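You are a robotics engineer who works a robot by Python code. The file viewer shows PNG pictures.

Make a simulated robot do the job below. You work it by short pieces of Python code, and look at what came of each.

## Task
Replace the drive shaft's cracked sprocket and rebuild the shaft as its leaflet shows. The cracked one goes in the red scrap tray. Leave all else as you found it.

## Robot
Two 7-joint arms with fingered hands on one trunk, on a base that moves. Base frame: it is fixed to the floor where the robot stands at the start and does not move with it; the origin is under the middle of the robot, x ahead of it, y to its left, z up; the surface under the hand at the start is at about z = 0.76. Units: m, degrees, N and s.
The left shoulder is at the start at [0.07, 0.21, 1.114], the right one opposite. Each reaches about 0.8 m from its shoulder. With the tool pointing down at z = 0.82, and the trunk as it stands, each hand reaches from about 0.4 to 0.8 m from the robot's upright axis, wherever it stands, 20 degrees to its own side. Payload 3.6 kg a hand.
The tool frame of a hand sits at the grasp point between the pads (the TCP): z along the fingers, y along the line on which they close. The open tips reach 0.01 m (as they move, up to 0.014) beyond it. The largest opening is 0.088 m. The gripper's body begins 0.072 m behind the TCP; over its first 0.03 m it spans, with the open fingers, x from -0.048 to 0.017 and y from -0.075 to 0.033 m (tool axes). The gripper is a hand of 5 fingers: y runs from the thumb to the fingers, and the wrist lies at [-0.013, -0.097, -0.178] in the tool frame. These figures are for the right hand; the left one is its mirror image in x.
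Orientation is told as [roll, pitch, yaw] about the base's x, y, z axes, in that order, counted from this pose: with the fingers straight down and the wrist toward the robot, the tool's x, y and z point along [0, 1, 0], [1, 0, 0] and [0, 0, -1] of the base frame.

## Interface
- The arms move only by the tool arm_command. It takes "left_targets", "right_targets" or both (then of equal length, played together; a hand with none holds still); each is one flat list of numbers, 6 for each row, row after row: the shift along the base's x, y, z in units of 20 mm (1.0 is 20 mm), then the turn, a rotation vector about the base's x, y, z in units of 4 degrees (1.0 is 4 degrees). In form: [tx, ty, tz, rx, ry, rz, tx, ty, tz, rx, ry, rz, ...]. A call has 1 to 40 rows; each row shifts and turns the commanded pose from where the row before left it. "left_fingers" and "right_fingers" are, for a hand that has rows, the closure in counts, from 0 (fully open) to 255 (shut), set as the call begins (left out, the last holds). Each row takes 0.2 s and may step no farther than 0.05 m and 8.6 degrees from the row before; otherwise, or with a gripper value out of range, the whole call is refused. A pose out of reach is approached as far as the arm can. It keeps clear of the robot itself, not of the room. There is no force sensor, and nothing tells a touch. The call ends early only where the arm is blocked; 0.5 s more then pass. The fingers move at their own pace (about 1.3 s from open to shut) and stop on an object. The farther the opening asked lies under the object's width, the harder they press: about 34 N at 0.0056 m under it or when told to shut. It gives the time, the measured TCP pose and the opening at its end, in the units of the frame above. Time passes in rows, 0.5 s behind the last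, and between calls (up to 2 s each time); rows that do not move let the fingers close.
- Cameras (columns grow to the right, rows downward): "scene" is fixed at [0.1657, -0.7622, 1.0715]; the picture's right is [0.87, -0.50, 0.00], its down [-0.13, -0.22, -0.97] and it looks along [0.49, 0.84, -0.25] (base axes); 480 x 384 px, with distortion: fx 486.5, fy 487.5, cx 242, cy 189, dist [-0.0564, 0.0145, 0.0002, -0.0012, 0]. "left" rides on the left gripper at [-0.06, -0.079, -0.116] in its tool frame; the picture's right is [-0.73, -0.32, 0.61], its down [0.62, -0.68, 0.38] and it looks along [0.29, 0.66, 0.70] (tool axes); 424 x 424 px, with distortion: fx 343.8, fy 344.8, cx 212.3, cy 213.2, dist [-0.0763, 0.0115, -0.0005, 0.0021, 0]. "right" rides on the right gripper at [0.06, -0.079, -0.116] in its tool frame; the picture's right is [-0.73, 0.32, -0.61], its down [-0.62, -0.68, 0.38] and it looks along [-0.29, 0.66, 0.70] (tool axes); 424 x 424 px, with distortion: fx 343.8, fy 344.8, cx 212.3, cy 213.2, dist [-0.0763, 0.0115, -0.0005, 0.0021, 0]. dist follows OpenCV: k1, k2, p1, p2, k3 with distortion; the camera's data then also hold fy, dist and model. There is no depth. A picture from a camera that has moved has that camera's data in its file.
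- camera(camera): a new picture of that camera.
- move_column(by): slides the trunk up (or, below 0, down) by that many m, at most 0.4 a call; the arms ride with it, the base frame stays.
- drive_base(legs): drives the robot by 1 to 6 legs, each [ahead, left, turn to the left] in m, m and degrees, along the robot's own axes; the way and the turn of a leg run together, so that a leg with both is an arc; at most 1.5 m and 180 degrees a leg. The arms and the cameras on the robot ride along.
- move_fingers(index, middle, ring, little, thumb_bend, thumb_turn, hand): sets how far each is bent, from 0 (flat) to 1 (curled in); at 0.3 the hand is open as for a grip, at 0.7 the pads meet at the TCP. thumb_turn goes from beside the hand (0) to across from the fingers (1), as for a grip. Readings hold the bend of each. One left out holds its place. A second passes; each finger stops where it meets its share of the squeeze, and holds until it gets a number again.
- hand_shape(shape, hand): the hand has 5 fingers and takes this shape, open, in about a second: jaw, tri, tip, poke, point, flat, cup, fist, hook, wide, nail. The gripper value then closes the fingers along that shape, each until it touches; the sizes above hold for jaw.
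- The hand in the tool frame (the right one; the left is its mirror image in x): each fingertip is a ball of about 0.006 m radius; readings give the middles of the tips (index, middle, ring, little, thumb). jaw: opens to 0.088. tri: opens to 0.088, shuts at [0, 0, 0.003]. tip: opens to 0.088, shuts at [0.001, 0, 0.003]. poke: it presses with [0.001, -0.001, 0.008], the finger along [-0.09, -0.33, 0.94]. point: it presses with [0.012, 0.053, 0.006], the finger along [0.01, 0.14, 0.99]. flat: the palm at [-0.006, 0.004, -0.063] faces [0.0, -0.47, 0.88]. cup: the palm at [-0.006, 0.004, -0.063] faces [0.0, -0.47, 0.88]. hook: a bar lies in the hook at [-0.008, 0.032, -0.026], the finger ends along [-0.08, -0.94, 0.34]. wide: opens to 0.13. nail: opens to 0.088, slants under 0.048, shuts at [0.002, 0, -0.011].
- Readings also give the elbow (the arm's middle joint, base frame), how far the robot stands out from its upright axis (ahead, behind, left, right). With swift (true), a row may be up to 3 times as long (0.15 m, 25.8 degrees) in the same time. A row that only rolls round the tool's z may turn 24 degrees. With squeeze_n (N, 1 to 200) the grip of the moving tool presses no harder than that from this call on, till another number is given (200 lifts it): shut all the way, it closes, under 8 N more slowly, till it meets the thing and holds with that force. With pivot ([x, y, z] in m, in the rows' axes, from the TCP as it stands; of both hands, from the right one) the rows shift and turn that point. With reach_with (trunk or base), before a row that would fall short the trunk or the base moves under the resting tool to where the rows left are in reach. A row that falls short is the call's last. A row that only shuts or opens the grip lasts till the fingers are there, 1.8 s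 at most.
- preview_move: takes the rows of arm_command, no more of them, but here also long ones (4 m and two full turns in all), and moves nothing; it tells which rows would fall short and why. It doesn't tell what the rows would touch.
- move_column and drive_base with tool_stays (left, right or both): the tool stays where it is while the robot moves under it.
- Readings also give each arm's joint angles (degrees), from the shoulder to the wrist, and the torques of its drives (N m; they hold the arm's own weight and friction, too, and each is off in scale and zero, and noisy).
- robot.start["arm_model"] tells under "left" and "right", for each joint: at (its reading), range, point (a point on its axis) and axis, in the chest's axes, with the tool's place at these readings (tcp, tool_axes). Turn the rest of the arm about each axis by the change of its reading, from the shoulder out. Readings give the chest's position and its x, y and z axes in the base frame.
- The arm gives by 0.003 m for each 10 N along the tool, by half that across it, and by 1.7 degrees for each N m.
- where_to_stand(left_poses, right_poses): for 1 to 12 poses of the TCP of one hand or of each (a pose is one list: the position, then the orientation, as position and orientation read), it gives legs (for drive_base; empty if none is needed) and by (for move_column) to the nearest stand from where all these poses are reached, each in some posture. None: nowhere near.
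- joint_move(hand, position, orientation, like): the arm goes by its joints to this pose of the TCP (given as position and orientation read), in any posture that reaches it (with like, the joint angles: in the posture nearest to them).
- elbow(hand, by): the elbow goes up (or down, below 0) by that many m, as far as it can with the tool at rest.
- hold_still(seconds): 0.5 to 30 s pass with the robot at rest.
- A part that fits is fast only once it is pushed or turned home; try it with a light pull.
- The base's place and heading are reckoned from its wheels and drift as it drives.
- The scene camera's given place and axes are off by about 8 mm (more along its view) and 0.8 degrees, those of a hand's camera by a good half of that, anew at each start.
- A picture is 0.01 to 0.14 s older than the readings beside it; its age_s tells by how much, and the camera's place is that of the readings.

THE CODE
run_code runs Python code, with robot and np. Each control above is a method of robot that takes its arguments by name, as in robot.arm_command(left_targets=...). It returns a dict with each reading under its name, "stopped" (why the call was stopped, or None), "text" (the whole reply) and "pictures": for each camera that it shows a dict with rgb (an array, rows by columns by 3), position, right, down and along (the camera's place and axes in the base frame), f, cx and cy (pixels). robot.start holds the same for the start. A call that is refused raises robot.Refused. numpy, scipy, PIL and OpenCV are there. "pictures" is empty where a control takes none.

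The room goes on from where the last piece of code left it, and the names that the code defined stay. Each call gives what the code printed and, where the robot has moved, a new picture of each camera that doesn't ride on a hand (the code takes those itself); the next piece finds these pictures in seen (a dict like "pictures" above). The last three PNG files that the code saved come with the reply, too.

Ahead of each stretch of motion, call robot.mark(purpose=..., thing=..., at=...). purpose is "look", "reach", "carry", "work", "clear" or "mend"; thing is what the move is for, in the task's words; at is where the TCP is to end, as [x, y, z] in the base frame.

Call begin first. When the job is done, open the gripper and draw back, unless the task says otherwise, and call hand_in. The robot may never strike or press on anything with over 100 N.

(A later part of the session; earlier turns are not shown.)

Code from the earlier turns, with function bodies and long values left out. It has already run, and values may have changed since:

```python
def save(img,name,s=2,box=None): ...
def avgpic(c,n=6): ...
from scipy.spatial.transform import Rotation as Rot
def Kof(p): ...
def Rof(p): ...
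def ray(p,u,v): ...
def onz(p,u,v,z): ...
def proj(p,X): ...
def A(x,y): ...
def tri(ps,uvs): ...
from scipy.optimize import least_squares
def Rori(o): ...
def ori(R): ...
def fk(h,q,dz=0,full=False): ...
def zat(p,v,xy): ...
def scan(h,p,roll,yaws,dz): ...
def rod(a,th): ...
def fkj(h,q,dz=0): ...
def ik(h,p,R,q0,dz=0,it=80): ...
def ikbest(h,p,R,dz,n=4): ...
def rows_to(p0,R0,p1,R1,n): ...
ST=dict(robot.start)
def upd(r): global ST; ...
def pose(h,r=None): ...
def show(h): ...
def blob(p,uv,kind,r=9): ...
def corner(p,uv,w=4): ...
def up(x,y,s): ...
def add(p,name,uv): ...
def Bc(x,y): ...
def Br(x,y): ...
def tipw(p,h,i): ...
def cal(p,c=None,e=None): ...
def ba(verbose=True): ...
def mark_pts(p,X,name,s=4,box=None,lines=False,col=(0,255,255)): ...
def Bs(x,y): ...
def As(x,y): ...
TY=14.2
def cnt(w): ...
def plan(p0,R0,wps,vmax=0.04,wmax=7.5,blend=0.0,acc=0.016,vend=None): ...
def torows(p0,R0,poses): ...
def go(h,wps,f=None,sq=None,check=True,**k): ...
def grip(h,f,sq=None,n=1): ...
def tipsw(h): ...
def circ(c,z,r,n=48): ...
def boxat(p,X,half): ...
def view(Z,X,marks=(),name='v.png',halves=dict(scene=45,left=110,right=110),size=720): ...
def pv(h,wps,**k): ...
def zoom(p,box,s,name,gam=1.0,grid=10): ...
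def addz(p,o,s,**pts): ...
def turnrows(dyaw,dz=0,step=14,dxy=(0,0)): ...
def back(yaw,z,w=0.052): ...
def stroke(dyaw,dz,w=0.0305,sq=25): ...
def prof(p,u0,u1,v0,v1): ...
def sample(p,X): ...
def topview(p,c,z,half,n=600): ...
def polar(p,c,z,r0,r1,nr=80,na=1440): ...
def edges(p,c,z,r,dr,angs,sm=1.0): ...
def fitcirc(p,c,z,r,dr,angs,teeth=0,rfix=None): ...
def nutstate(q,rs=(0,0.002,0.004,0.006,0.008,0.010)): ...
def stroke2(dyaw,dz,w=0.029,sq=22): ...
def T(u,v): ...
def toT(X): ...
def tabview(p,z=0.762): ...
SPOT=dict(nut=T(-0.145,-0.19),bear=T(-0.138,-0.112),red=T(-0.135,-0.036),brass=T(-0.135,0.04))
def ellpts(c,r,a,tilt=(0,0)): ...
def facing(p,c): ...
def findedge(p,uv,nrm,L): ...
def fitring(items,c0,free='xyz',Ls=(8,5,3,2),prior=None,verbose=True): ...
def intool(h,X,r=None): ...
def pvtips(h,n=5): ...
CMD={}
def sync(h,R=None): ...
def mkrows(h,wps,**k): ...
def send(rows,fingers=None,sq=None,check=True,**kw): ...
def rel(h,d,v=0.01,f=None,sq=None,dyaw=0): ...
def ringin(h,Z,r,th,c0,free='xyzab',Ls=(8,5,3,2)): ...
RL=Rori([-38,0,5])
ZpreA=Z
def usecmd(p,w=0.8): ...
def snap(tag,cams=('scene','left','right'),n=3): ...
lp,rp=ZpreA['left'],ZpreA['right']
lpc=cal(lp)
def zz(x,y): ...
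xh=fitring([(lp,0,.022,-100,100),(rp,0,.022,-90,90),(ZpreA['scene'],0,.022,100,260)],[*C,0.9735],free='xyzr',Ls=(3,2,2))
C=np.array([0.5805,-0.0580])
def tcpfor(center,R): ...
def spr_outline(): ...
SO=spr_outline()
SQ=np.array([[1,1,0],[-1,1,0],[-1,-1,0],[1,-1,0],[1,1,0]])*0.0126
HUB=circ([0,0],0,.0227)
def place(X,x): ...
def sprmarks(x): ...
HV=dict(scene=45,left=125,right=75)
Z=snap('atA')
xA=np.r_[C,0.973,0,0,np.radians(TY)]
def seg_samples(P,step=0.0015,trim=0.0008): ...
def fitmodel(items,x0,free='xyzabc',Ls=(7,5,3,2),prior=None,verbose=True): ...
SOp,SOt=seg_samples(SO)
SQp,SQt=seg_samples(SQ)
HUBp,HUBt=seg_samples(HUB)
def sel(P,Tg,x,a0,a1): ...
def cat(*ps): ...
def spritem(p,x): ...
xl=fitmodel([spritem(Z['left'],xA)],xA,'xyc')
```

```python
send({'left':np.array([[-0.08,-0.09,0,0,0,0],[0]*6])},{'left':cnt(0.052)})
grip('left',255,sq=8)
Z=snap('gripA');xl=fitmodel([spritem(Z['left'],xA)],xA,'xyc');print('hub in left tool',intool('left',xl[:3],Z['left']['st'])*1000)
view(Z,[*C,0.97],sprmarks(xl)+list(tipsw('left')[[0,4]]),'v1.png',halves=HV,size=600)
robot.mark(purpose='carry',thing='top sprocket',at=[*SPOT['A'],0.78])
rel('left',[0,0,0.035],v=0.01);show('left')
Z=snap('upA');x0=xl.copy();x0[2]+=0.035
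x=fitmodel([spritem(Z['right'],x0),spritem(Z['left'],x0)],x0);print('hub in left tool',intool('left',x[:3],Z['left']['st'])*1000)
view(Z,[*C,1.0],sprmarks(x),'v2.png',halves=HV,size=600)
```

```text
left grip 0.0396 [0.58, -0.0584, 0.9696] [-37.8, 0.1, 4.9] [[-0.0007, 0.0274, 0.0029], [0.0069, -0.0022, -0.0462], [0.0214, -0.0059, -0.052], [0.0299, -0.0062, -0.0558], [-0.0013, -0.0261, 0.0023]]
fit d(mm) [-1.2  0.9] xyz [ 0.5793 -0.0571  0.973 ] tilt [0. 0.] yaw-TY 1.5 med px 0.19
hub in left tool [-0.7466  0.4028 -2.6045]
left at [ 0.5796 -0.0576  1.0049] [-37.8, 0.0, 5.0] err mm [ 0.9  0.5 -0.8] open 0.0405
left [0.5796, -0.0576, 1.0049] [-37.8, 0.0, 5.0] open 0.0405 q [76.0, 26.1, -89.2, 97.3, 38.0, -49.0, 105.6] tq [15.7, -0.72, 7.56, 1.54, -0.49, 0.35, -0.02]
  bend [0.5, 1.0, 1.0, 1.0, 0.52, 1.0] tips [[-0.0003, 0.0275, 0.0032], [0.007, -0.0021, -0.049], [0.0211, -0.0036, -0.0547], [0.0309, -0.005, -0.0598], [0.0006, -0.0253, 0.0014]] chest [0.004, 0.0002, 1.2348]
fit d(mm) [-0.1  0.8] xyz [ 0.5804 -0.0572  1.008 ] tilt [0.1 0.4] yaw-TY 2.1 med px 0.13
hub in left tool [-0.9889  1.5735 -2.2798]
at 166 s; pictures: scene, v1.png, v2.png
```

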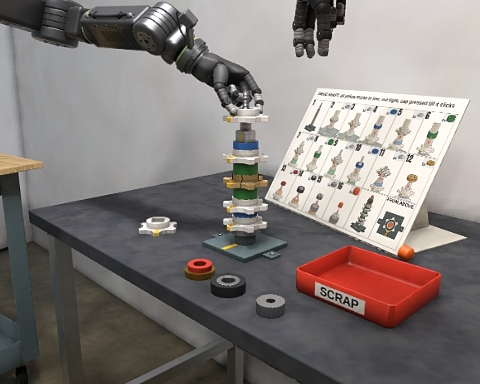

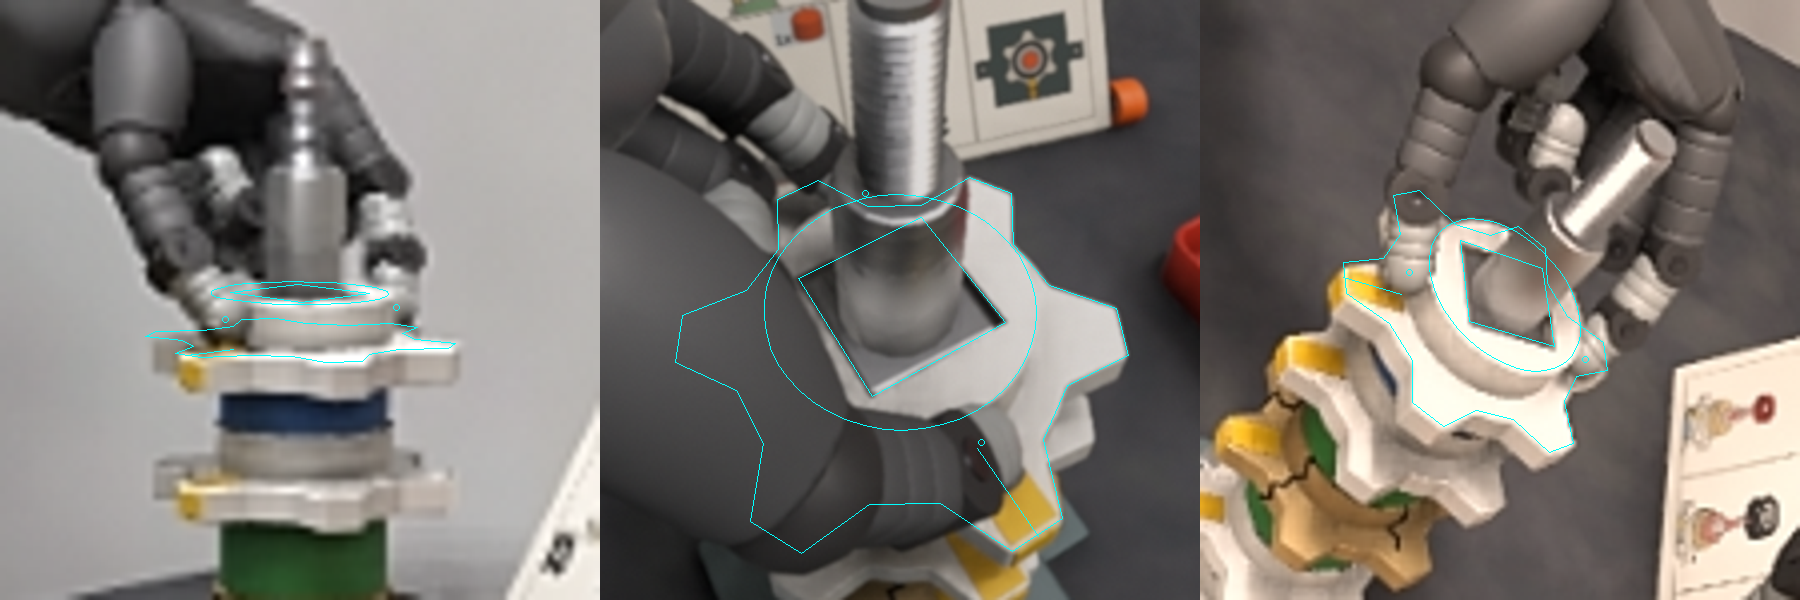

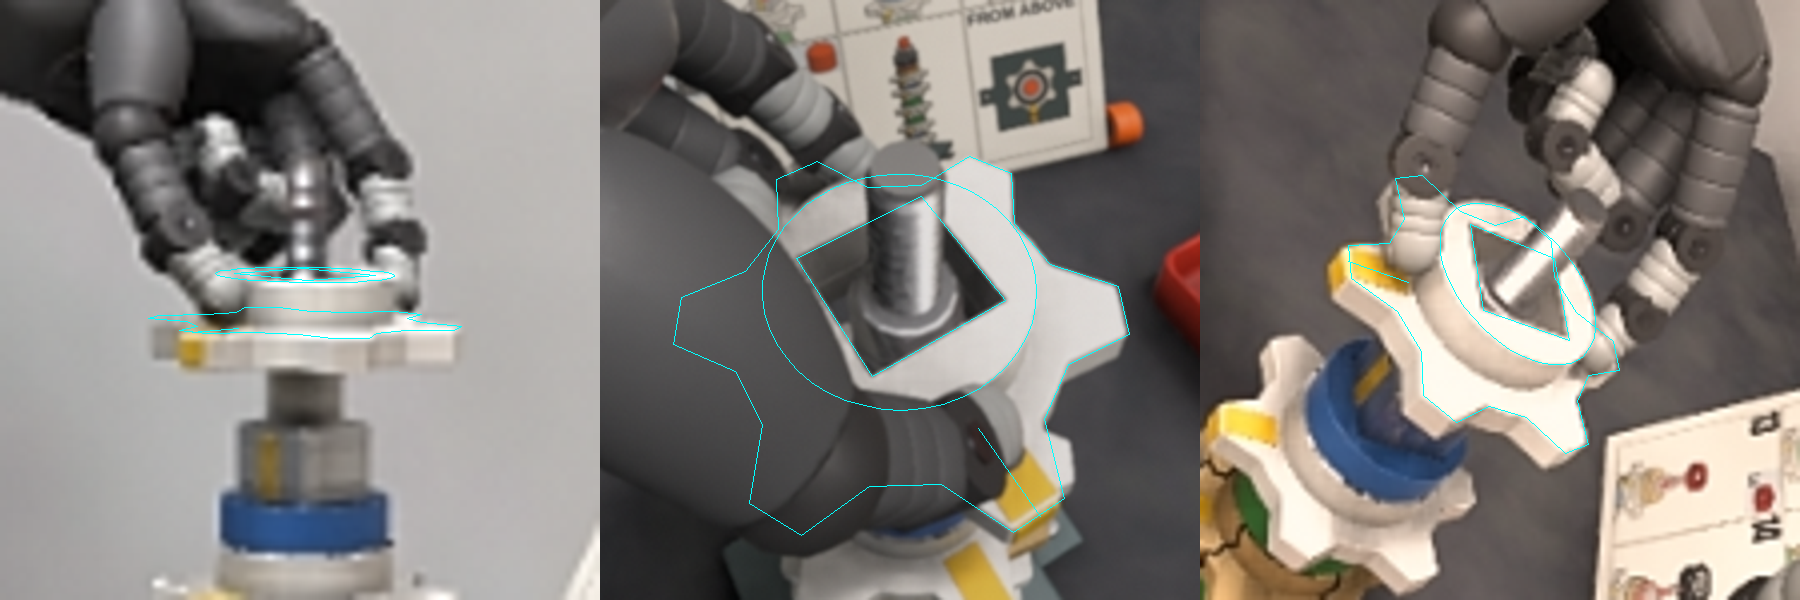

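```python
def carry_out(s_,zend,ztop=1.066,R=RL):
    p=CMD['left'][0];off=p[:2]-C;mid=p[:2]+(s_-p[:2])*min(0.85,0.125/np.linalg.norm(s_-p[:2]))
    return go('left',[([*p[:2],ztop],R,0.014),([*mid,ztop],R),([*(s_+off),0.93],R),([*(s_+off),0.815],R),([*(s_+off),zend],R,0.010)],blend=0.02,vmax=0.04,acc=0.012)
s_=SPOT['A'];carry_out(s_,0.7795)
Z=snap('tabA');x0=np.r_[s_,0.782,0,0,np.radians(TY+2)]
x=fitmodel([spritem(Z['left'],x0)],x0,'xyzabc',prior=[.003,.003,.002,.03,.03,.1]);print('hub in left tool',intool('left',x[:3],Z['left']['st'])*1000);show('left')
view(Z,[*s_,0.78],sprmarks(x),'v2.png',halves=HV,size=600)
```

```text
left at [0.5987 0.0876 0.7805] [-37.9, 0.0, 5.1] err mm [-0.5  1.3  1. ] open 0.04
fit d(mm) [ 20.5 145.6] xyz [0.601  0.0876 0.7806] tilt [ 0.4 -0.3] yaw-TY 1.2 med px 0.09
hub in left tool [ 0.1066  2.0124 -1.2141]
left [0.5987, 0.0876, 0.7805] [-37.9, 0.0, 5.1] open 0.04 q [51.7, 31.8, -88.5, 68.3, 32.4, -12.5, 89.1] tq [13.61, 0.29, 6.13, 2.0, -0.31, 0.45, -0.01]
  bend [0.5, 1.0, 1.0, 1.0, 0.52, 1.0] tips [[-0.0003, 0.0275, 0.0032], [0.0075, -0.0015, -0.0501], [0.0211, -0.0036, -0.0547], [0.0309, -0.005, -0.0598], [0.0006, -0.0253, 0.0014]] chest [0.0034, -0.0008, 1.2349]
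at 170 s; pictures: scene, v2.png
```

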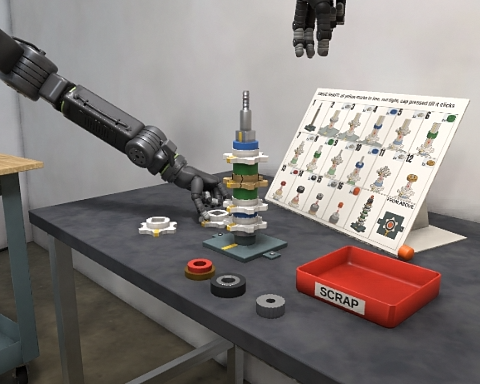

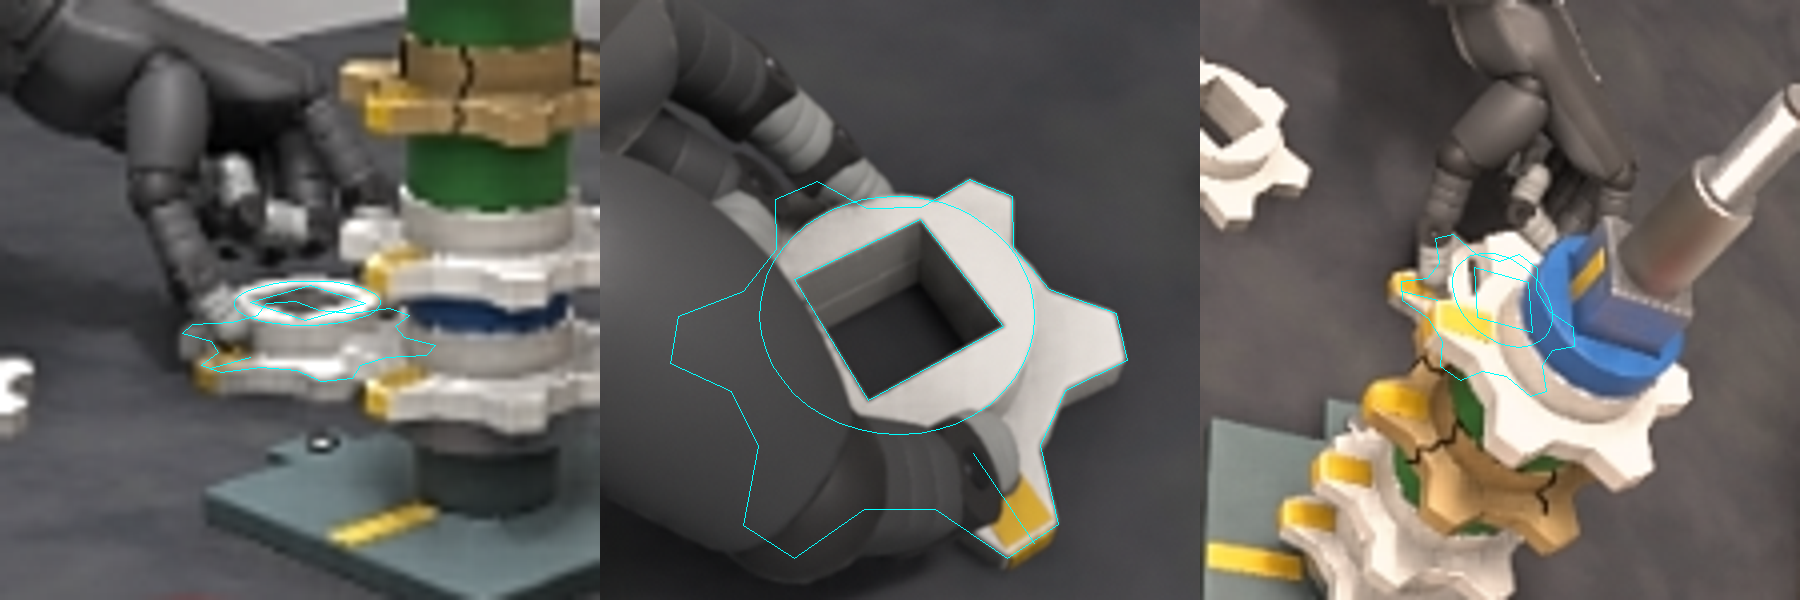

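```python
TAB={}
robot.mark(purpose='clear',thing='top sprocket',at=[0.59,0.06,0.95])
grip('left',cnt(0.062))
Z=snap('downA');x=fitmodel([spritem(Z['left'],x)],x,'xyzc',prior=[.003,.003,.002,.03,.03,.1]);TAB['A']=dict(x=x,cmd=CMD['left'][0].copy(),t=intool('left',x[:3],Z['left']['st']));print(TAB)
def to_shaft(zc,w=0.062):
    p=CMD['left'][0];g=tcpfor([*C,zc],RL);pre=g-RL[:,2]*0.05
    via=np.array([g[0]+(p[0]-g[0])*.5,g[1]+0.10,pre[2]+0.01])
    return go('left',[([*p[:2],p[2]+0.05],RL,0.025),(via,RL),(pre,RL),(g,RL,0.014)],f=cnt(w),blend=0.03)
robot.mark(purpose='reach',thing='blue spacer',at=[*C,0.951])
to_shaft(0.9485)
Z=snap('atblue')
def spitem(p,r=0.022,ri=0.0178,h=0.012):
    O=seg_samples(circ([0,0],0,r));I=seg_samples(circ([0,0],0,ri));Bt=seg_samples(circ([0,0],-h,r));x=np.zeros(6)
    if p['cam']=='left':
        y=p['st']['left_orientation'][2]
        return (p,*cat(sel(*O,x,y+185,y+320),sel(*I,x,y+135,y+280)))
    f_=facing(p,C)
    return (p,*cat(sel(*O,x,f_-70,f_+95),sel(*I,x,f_-80,f_+80)))
def spmarks(x,h=0.012): return [place(circ([0,0],0,.022),x),place(circ([0,0],0,.0178),x),place(circ([0,0],-h,.022),x)]
xb=np.r_[C,0.953,0,0,0]
view(Z,[*C,0.95],spmarks(xb)+list(tipsw('left')[[0,4]]),halves=HV,size=600)
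```

```text
left grip 0.0644 [0.5988, 0.0878, 0.7806] [-37.8, 0.0, 5.0] [[0.0001, 0.0377, 0.0042], [0.0077, -0.0036, -0.0403], [0.0207, -0.0056, -0.0474], [0.0313, -0.0065, -0.0547], [0.0001, -0.0382, 0.0005]]
fit d(mm) [ 20.8 145.4] xyz [0.6013 0.0874 0.7795] tilt [ 0.4 -0.3] yaw-TY 1.1 med px 0.11
{'A': {'x': array([ 0.6013,  0.0874,  0.7795,  0.0068, -0.0055,  0.2662]), 'cmd': array([0.5992, 0.0863, 0.7795]), 't': array([ 0.0006,  0.0022, -0.0002])}}
left at [ 0.5804 -0.0549  0.95  ] [-37.8, -0.1, 5.0] err mm [ 0.1  1.4 -0.7] open 0.0644
at 175 s; pictures: scene, v.png
```

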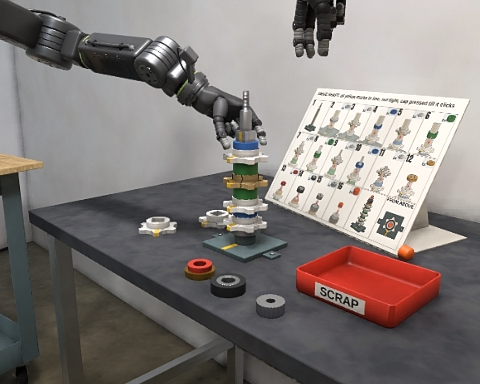

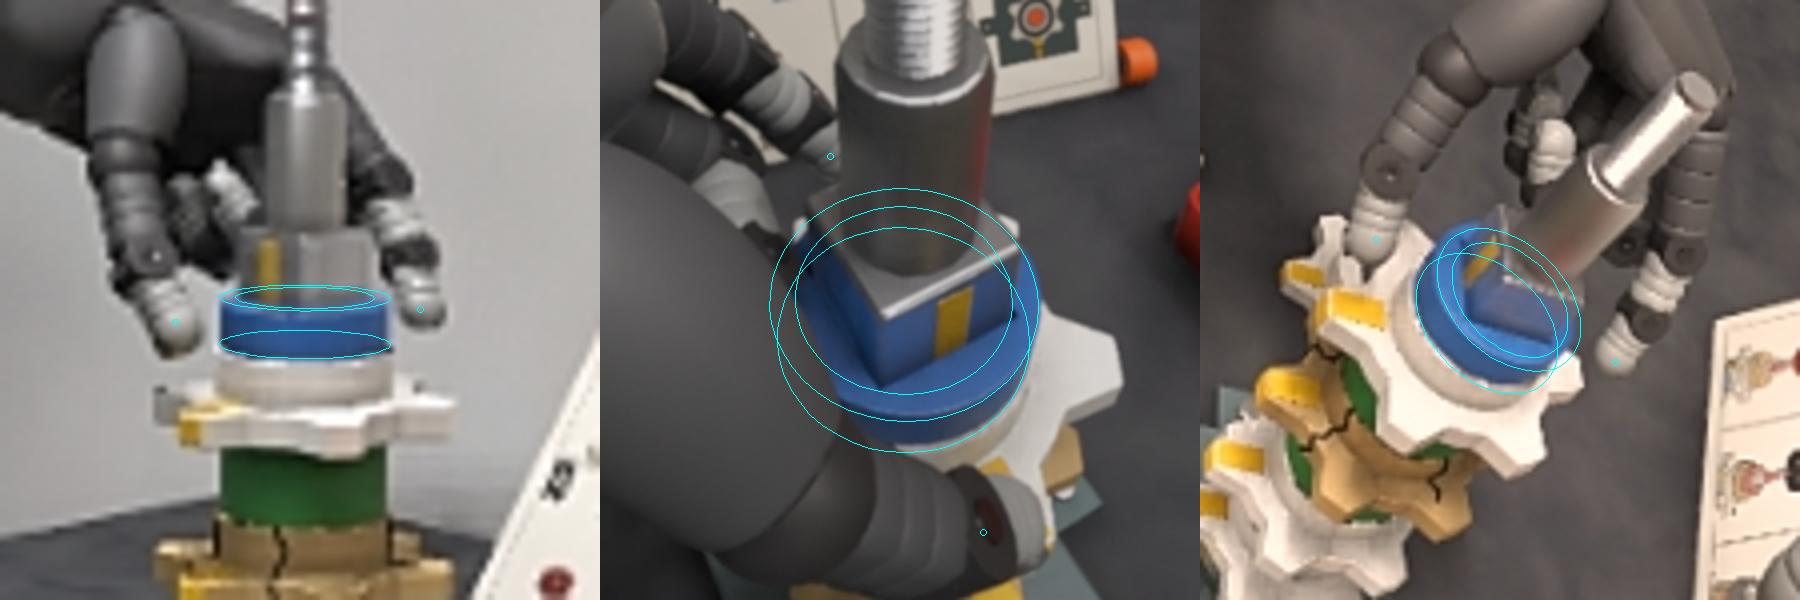

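```python
RSP=0.0216
def spitem(p,x,h=0.012):
    O=seg_samples(circ([0,0],0,RSP));Bt=seg_samples(circ([0,0],-h,RSP))
    if p['cam']=='left':
        y=p['st']['left_orientation'][2]
        return (p,*cat(sel(*O,x,y+160,y+320),sel(SQp,SQt,x,y+100,y+275),sel(*Bt,x,y+190,y+225)))
    f_=facing(p,x)
    return (p,*cat(sel(*O,x,f_-100,f_+100),sel(SQp,SQt,x,f_-110,f_+110),sel(*Bt,x,f_-60,f_+70)))
def spmarks(x,h=0.012): return [place(circ([0,0],0,RSP),x),place(SQ,x),place(circ([0,0],-h,RSP),x)]
xb=np.r_[C,0.953,0,0,np.radians(TY)]
xl=fitmodel([spitem(Z['left'],xb)],xb,'xy');xr=fitmodel([spitem(Z['right'],xb)],xb,'xyz')
def centre_and_pinch(xl,Z,sq=8):
    hand=np.array(Z['left']['st']['left_position'])+RL[:,2]*0.0028;d=xl[:2]-hand[:2];print('off mm',(d*1000).round(1))
    if np.linalg.norm(d)>0.0015: send({'left':np.array([[*(d*0.7/0.02),0,0,0,0],[0]*6])},{'left':cnt(0.052)})
    grip('left',255,sq=sq)
centre_and_pinch(xl,Z)
robot.mark(purpose='carry',thing='blue spacer',at=[*SPOT['blue'],0.772])
rel('left',[0,0,0.045],v=0.012)
Z=snap('upblue');x0=xb.copy();x0[2]+=0.045
x=fitmodel([spitem(Z['right'],x0),spitem(Z['left'],x0)],x0,prior=[.003,.003,.003,.05,.05,.1]);print('top in left tool',intool('left',x[:3],Z['left']['st'])*1000,'dz',x[2]-CMD['left'][0][2])
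view(Z,[*C,1.0],spmarks(x),'v2.png',halves=HV,size=600)
```

```text
fit d(mm) [-0.1 -0.8] xyz [ 0.5804 -0.0588  0.953 ] tilt [0. 0.] yaw-TY 0.0 med px 0.26
fit d(mm) [0.6 6.7] xyz [ 0.5811 -0.0513  0.9465] tilt [0. 0.] yaw-TY 0.0 med px 0.12
off mm [-0.1 -1.1]
left grip 0.0382 [0.5805, -0.055, 0.9498] [-37.8, -0.1, 5.0] [[0.0005, 0.0239, 0.0036], [0.0068, -0.0026, -0.0462], [0.0209, -0.0063, -0.051], [0.0316, -0.0058, -0.0555], [-0.0001, -0.0257, 0.0019]]
left at [ 0.582  -0.0558  0.996 ] [-37.8, -0.1, 5.0] err mm [1.7 0.5 0.3] open 0.0378
fit d(mm) [-0.6 -0. ] xyz [ 0.5799 -0.058   0.9998] tilt [ 0.6 -1.4] yaw-TY 0.1 med px 0.14
top in left tool [-3.8882 -0.9159 -2.1513] dz 0.004140104165351266
at 179 s; pictures: scene, v2.png
```

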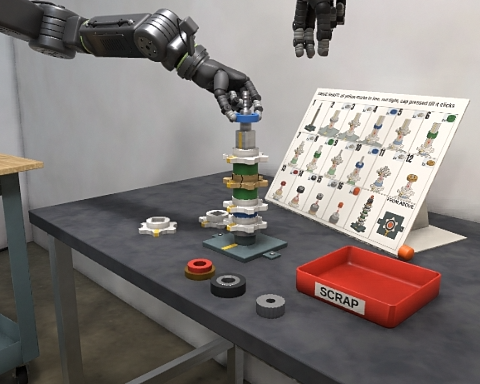

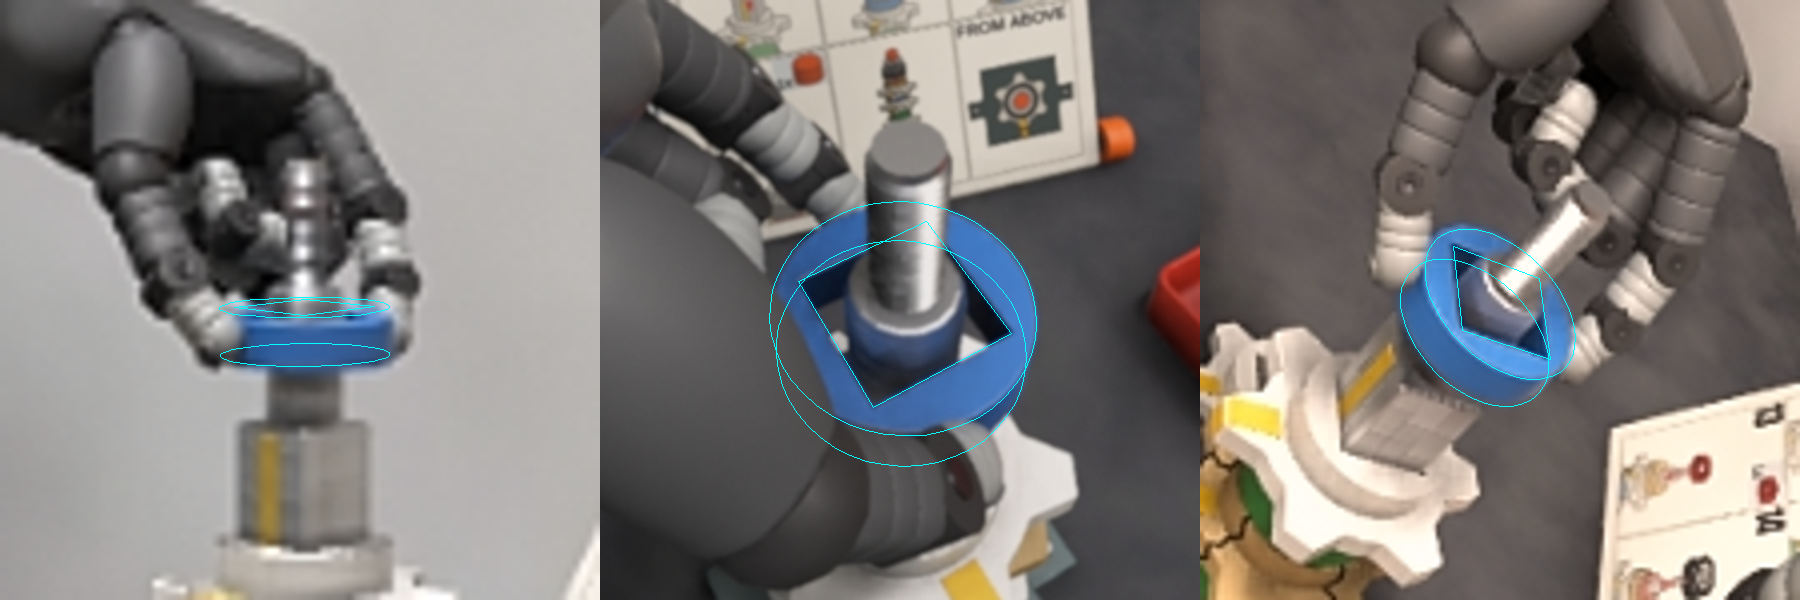

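```python
s_=SPOT['blue'];carry_out(s_,0.7705,ztop=1.058)
Z=snap('tabblue',('scene','left'));x0=np.r_[s_,0.774,0,0,np.radians(TY)]
x=fitmodel([spitem(Z['left'],x0)],x0,prior=[.003,.003,.001,.03,.03,.1]);print('top in left tool',intool('left',x[:3],Z['left']['st'])*1000)
assert ST['left_opening']>0.03
robot.mark(purpose='clear',thing='blue spacer',at=[0.58,0.06,0.95])
grip('left',cnt(0.062))
Z=snap('downblue');x=fitmodel([spitem(Z['left'],x)],x,'xyzc',prior=[.003,.003,.001,.03,.03,.1]);TAB['blue']=dict(x=x,cmd=CMD['left'][0].copy(),t=intool('left',x[:3],Z['left']['st']));print(TAB['blue'])
view(Z,[*s_,0.775],spmarks(x),'v1.png',halves=HV,size=600)
robot.mark(purpose='reach',thing='second sprocket',at=[*C,0.939])
to_shaft(0.9365)
Z=snap('atB');xB=np.r_[C,0.941,0,0,np.radians(TY)]
xl=fitmodel([spritem(Z['left'],xB)],xB,'xyc');xr=fitmodel([spritem(Z['right'],xB)],xB,'xyzc')
view(Z,[*C,0.94],sprmarks(xl)+list(tipsw('left')[[0,4]]),'v2.png',halves=HV,size=600)
```

```text
left at [0.5807 0.1673 0.7705] [-37.9, 0.0, 5.0] err mm [-0.4  1.7  0. ] open 0.0365
fit d(mm) [  0.3 221.7] xyz [0.5808 0.1637 0.7742] tilt [-0.5 -0.2] yaw-TY 0.8 med px 0.02
top in left tool [-4.0504 -0.4718 -1.5108]
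left grip 0.0658 [0.5806, 0.1672, 0.7705] [-37.9, 0.0, 5.0] [[0.0005, 0.0369, 0.0042], [0.0067, -0.0039, -0.0399], [0.0207, -0.0056, -0.0467], [0.0296, -0.0065, -0.0528], [0.0001, -0.0379, 0.0028]]
fit d(mm) [ -0.2 221.7] xyz [0.5803 0.1637 0.773 ] tilt [-0.5 -0.2] yaw-TY 1.1 med px 0.02
{'x': array([ 0.5803,  0.1637,  0.773 , -0.0085, -0.0038,  0.2672]), 'cmd': array([0.5811, 0.1656, 0.7705]), 't': array([-0.0033, -0.0009, -0.0007])}
left at [ 0.5802 -0.0567  0.9394] [-37.8, 0.0, 4.9] err mm [-0.1 -0.4  0.7] open 0.0659
fit d(mm) [-0.1  2.1] xyz [ 0.5804 -0.0559  0.941 ] tilt [0. 0.] yaw-TY -0.1 med px 0.21
fit d(mm) [-3.5 -2.9] xyz [ 0.577  -0.0609  0.9453] tilt [0. 0.] yaw-TY -0.0 med px 0.01
at 190 s; pictures: scene, v1.png, v2.png
```

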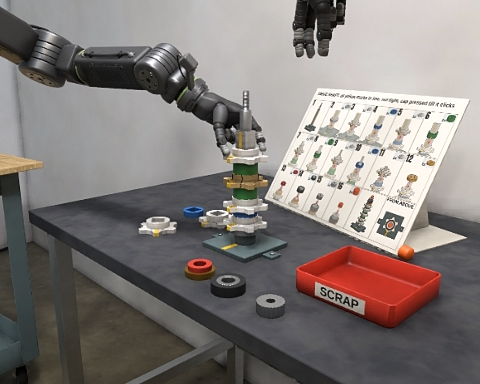

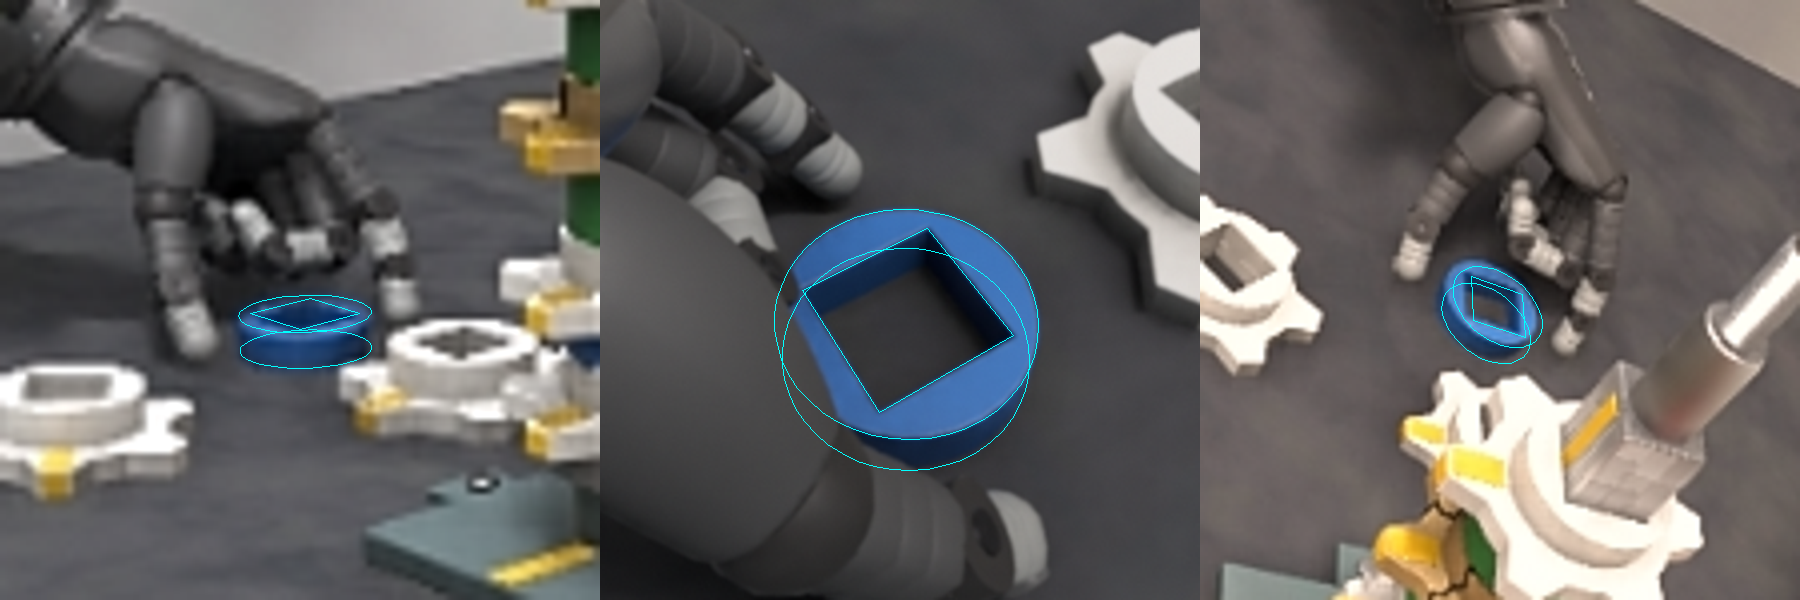

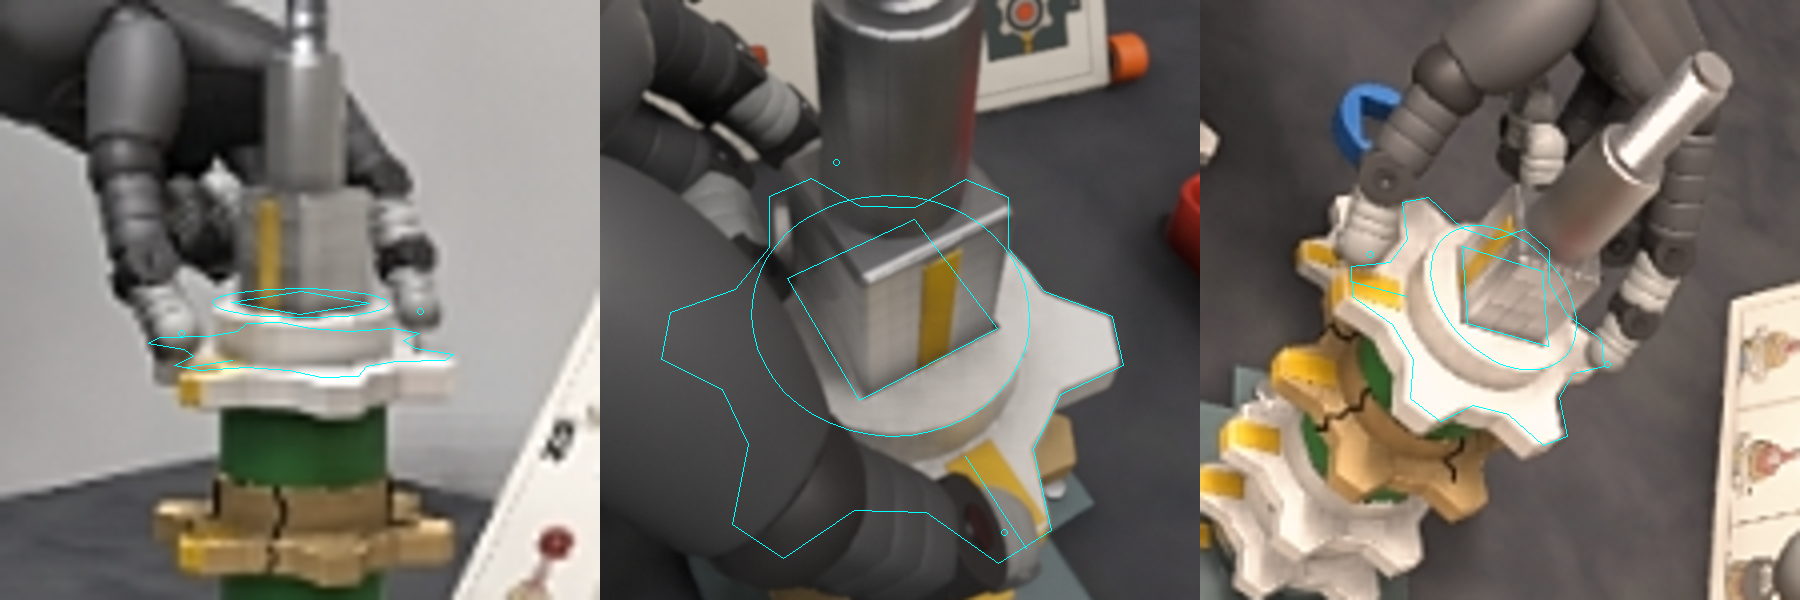

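```python
centre_and_pinch(xl,Z)
robot.mark(purpose='carry',thing='second sprocket',at=[*SPOT['B'],0.78])
rel('left',[0,0,0.065],v=0.012)
Z=snap('upB');x0=xB.copy();x0[2]+=0.065
x=fitmodel([spritem(Z['right'],x0),spritem(Z['left'],x0)],x0,prior=[.003,.003,.003,.05,.05,.1]);print('top in left tool',intool('left',x[:3],Z['left']['st'])*1000,'dz',x[2]-CMD['left'][0][2])
view(Z,[*C,1.0],sprmarks(x),'v2.png',halves=HV,size=600)
```

```text
off mm [-0.   2.2]
left grip 0.0393 [0.5804, -0.0531, 0.939] [-37.8, 0.0, 4.9] [[-0.0001, 0.0257, 0.003], [0.0074, -0.003, -0.0464], [0.0199, -0.006, -0.0501], [0.0296, -0.0072, -0.0563], [0.0001, -0.0271, 0.0027]]
left at [ 0.5789 -0.0537  1.0035] [-37.8, 0.0, 4.9] err mm [-1.4  1.  -0.2] open 0.0393
fit d(mm) [ 1.3 -0.6] xyz [ 0.5818 -0.0586  1.0048] tilt [ 1.9 -0.3] yaw-TY 0.4 med px 0.17
top in left tool [-4.0078  1.4032  1.632 ] dz 0.0011256337019545093
at 194 s; pictures: scene, v2.png
```

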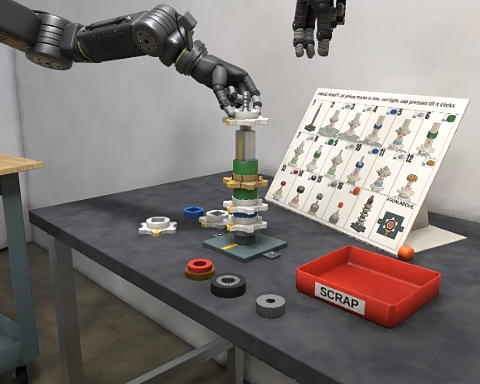

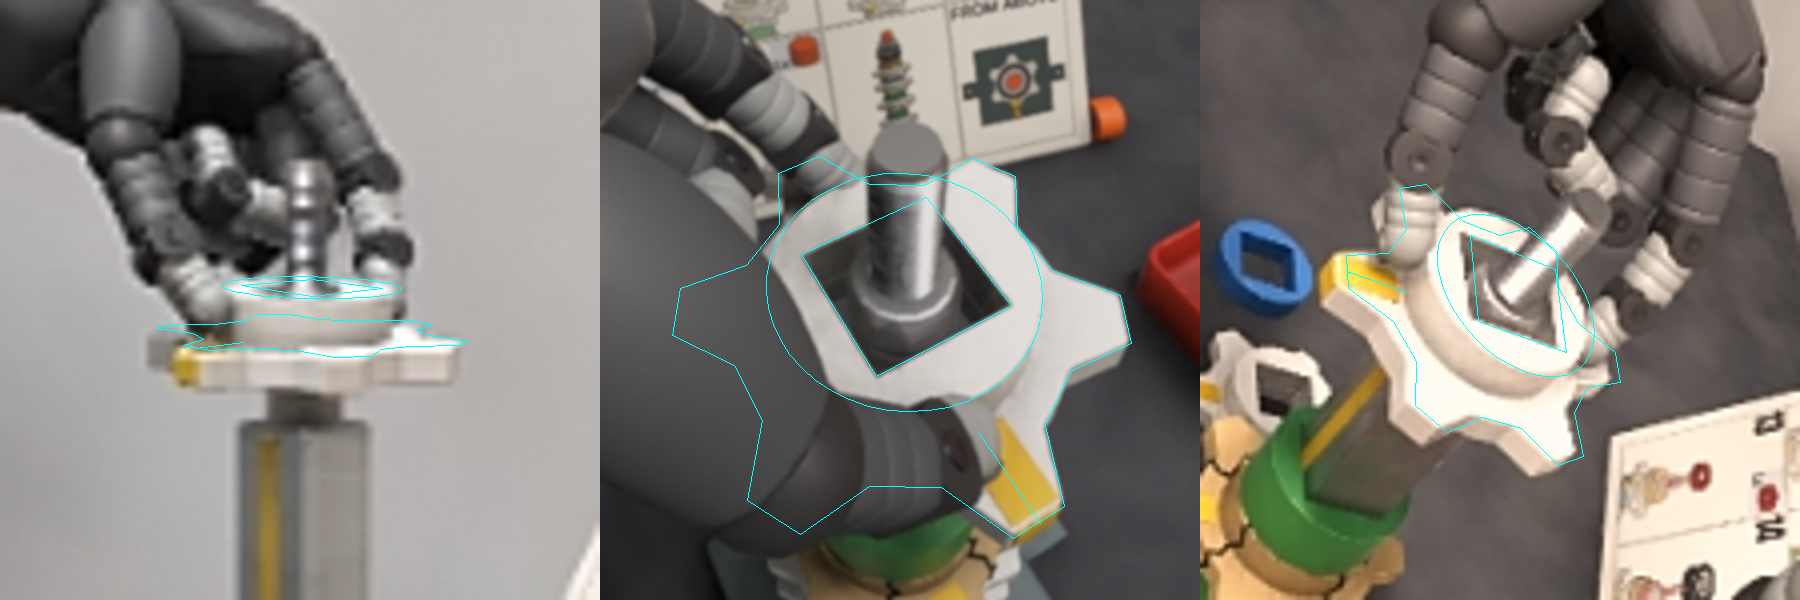

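```python
s_=SPOT['B'];carry_out(s_,0.7795,ztop=1.066)
assert ST['left_opening']>0.03
robot.mark(purpose='clear',thing='second sprocket',at=[0.57,0.06,0.93])
grip('left',cnt(0.062))
Z=snap('downB');x0=np.r_[s_+[0.001,-0.001],0.781,0,0,np.radians(TY)]
x=fitmodel([spritem(Z['left'],x0)],x0,'xyzc',prior=[.003,.003,.001,.03,.03,.1],Ls=(9,7,5,3,2));TAB['B']=dict(x=x,cmd=CMD['left'][0].copy(),t=intool('left',x[:3],Z['left']['st']));print(TAB['B'])
view(Z,[*s_,0.775],sprmarks(x),'v1.png',halves=HV,size=600)
robot.mark(purpose='reach',thing='green spacer',at=[*C,0.916])
to_shaft(0.9135)
Z=snap('atgreen');xg=np.r_[C,0.921,0,0,np.radians(TY)]
xl=fitmodel([spitem(Z['left'],xg,.024)],xg,'xy');xr=fitmodel([spitem(Z['right'],xg,.024)],xg,'z')
view(Z,[*C,0.92],spmarks(xl,.024)+list(tipsw('left')[[0,4]]),'v2.png',halves=HV,size=600)
```

```text
left at [0.5591 0.2469 0.7794] [-37.9, 0.0, 5.0] err mm [-2.4  2.2 -0.1] open 0.0391
left grip 0.0634 [0.5593, 0.2465, 0.7794] [-37.9, 0.0, 5.0] [[-0.0002, 0.0373, 0.0031], [0.0072, -0.0032, -0.0408], [0.0206, -0.0056, -0.0483], [0.0314, -0.0078, -0.0535], [0.0002, -0.0379, 0.0026]]
fit d(mm) [-16.7 298.8] xyz [0.5638 0.2408 0.7813] tilt [0. 0.] yaw-TY 0.3 med px 0.17
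{'x': array([0.5638, 0.2408, 0.7813, 0.    , 0.    , 0.2525]), 'cmd': array([0.5615, 0.2447, 0.7795]), 't': array([-0.0047,  0.0024,  0.0014])}
left at [ 0.5805 -0.0557  0.9145] [-37.9, 0.0, 5.1] err mm [ 0.2  0.6 -1.2] open 0.0634
fit d(mm) [-0.7  0.1] xyz [ 0.5798 -0.0579  0.921 ] tilt [0. 0.] yaw-TY 0.0 med px 0.19
fit d(mm) [0. 0.] xyz [ 0.5805 -0.058   0.9191] tilt [0. 0.] yaw-TY 0.0 med px 0.06
at 206 s; pictures: scene, v1.png, v2.png
```

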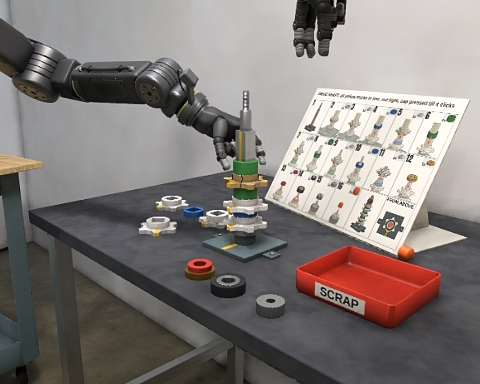

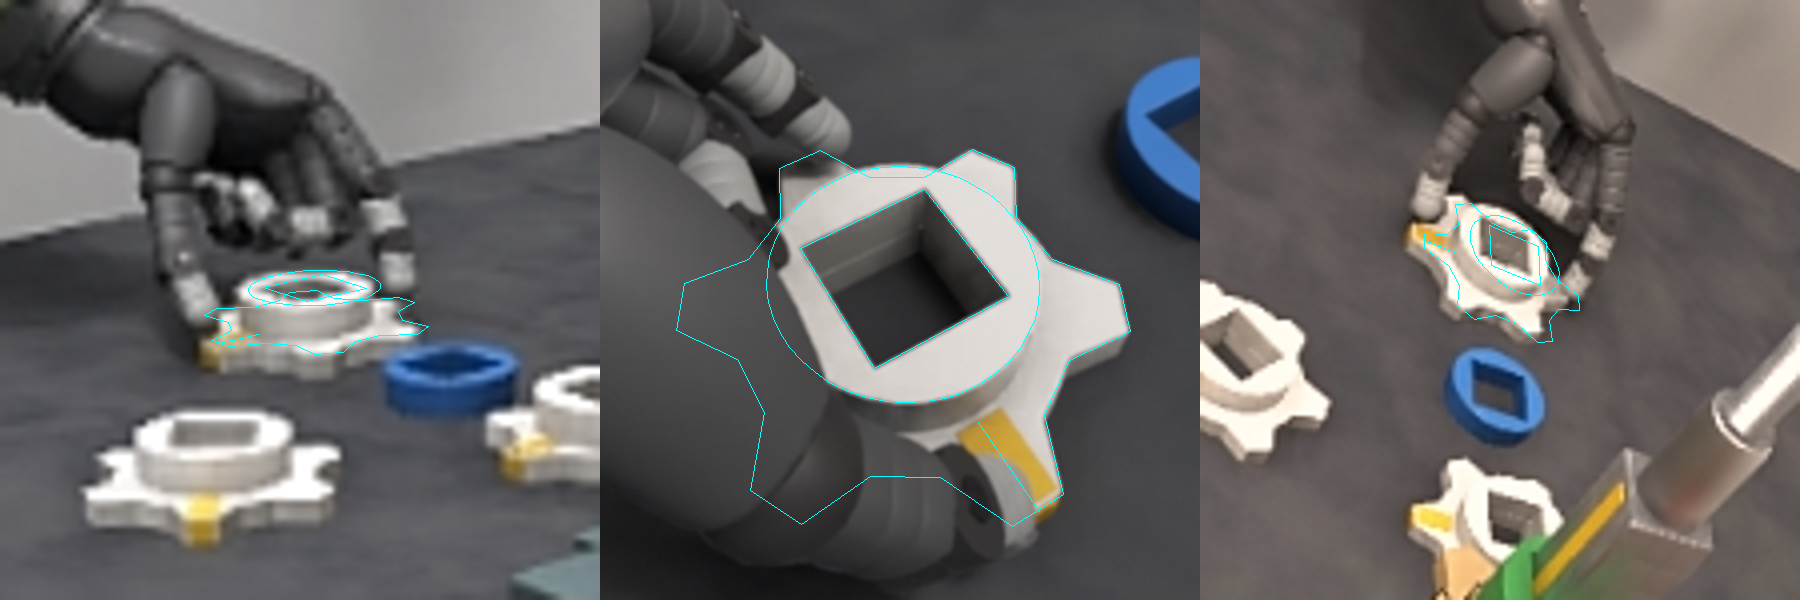

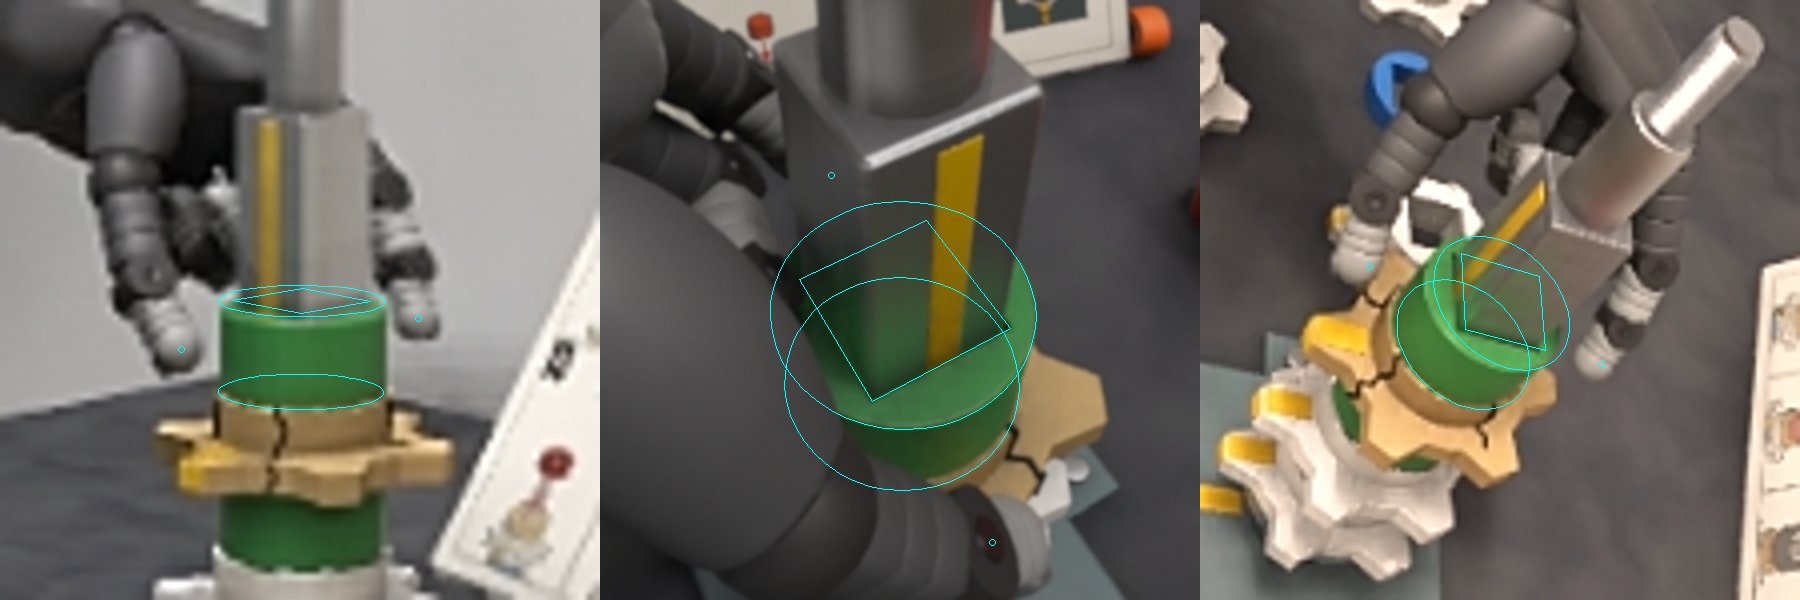

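```python
centre_and_pinch(xl,Z)
robot.mark(purpose='carry',thing='green spacer',at=[*SPOT['green'],0.78])
rel('left',[0,0,0.09],v=0.014)
Z=snap('upgreen');x0=xg.copy();x0[2]+=0.09
x=fitmodel([spitem(Z['left'],x0,.024)],x0,prior=[.003,.003,.002,.05,.05,.1]);print('top in left tool',intool('left',x[:3],Z['left']['st'])*1000,'dz',x[2]-CMD['left'][0][2])
view(Z,[*C,1.0],spmarks(x,.024),'v2.png',halves=HV,size=600)
```

```text
off mm [-0.8 -0. ]
left grip 0.0391 [0.5806, -0.0554, 0.9143] [-37.9, 0.1, 5.1] [[-0.0001, 0.0254, 0.0027], [0.0067, -0.0035, -0.0423], [0.0215, -0.006, -0.0497], [0.0301, -0.0056, -0.0538], [0.0001, -0.0269, 0.0016]]
left at [ 0.579  -0.0549  1.0063] [-37.9, 0.1, 5.1] err mm [-1.3  1.4  0.6] open 0.0382
fit d(mm) [-0.1  0.9] xyz [ 0.5804 -0.0571  1.0103] tilt [-0.4  0.5] yaw-TY -0.0 med px 0.03
top in left tool [-3.6539  0.2252 -2.8781] dz 0.004633939795207986
at 210 s; pictures: scene, v2.png
```

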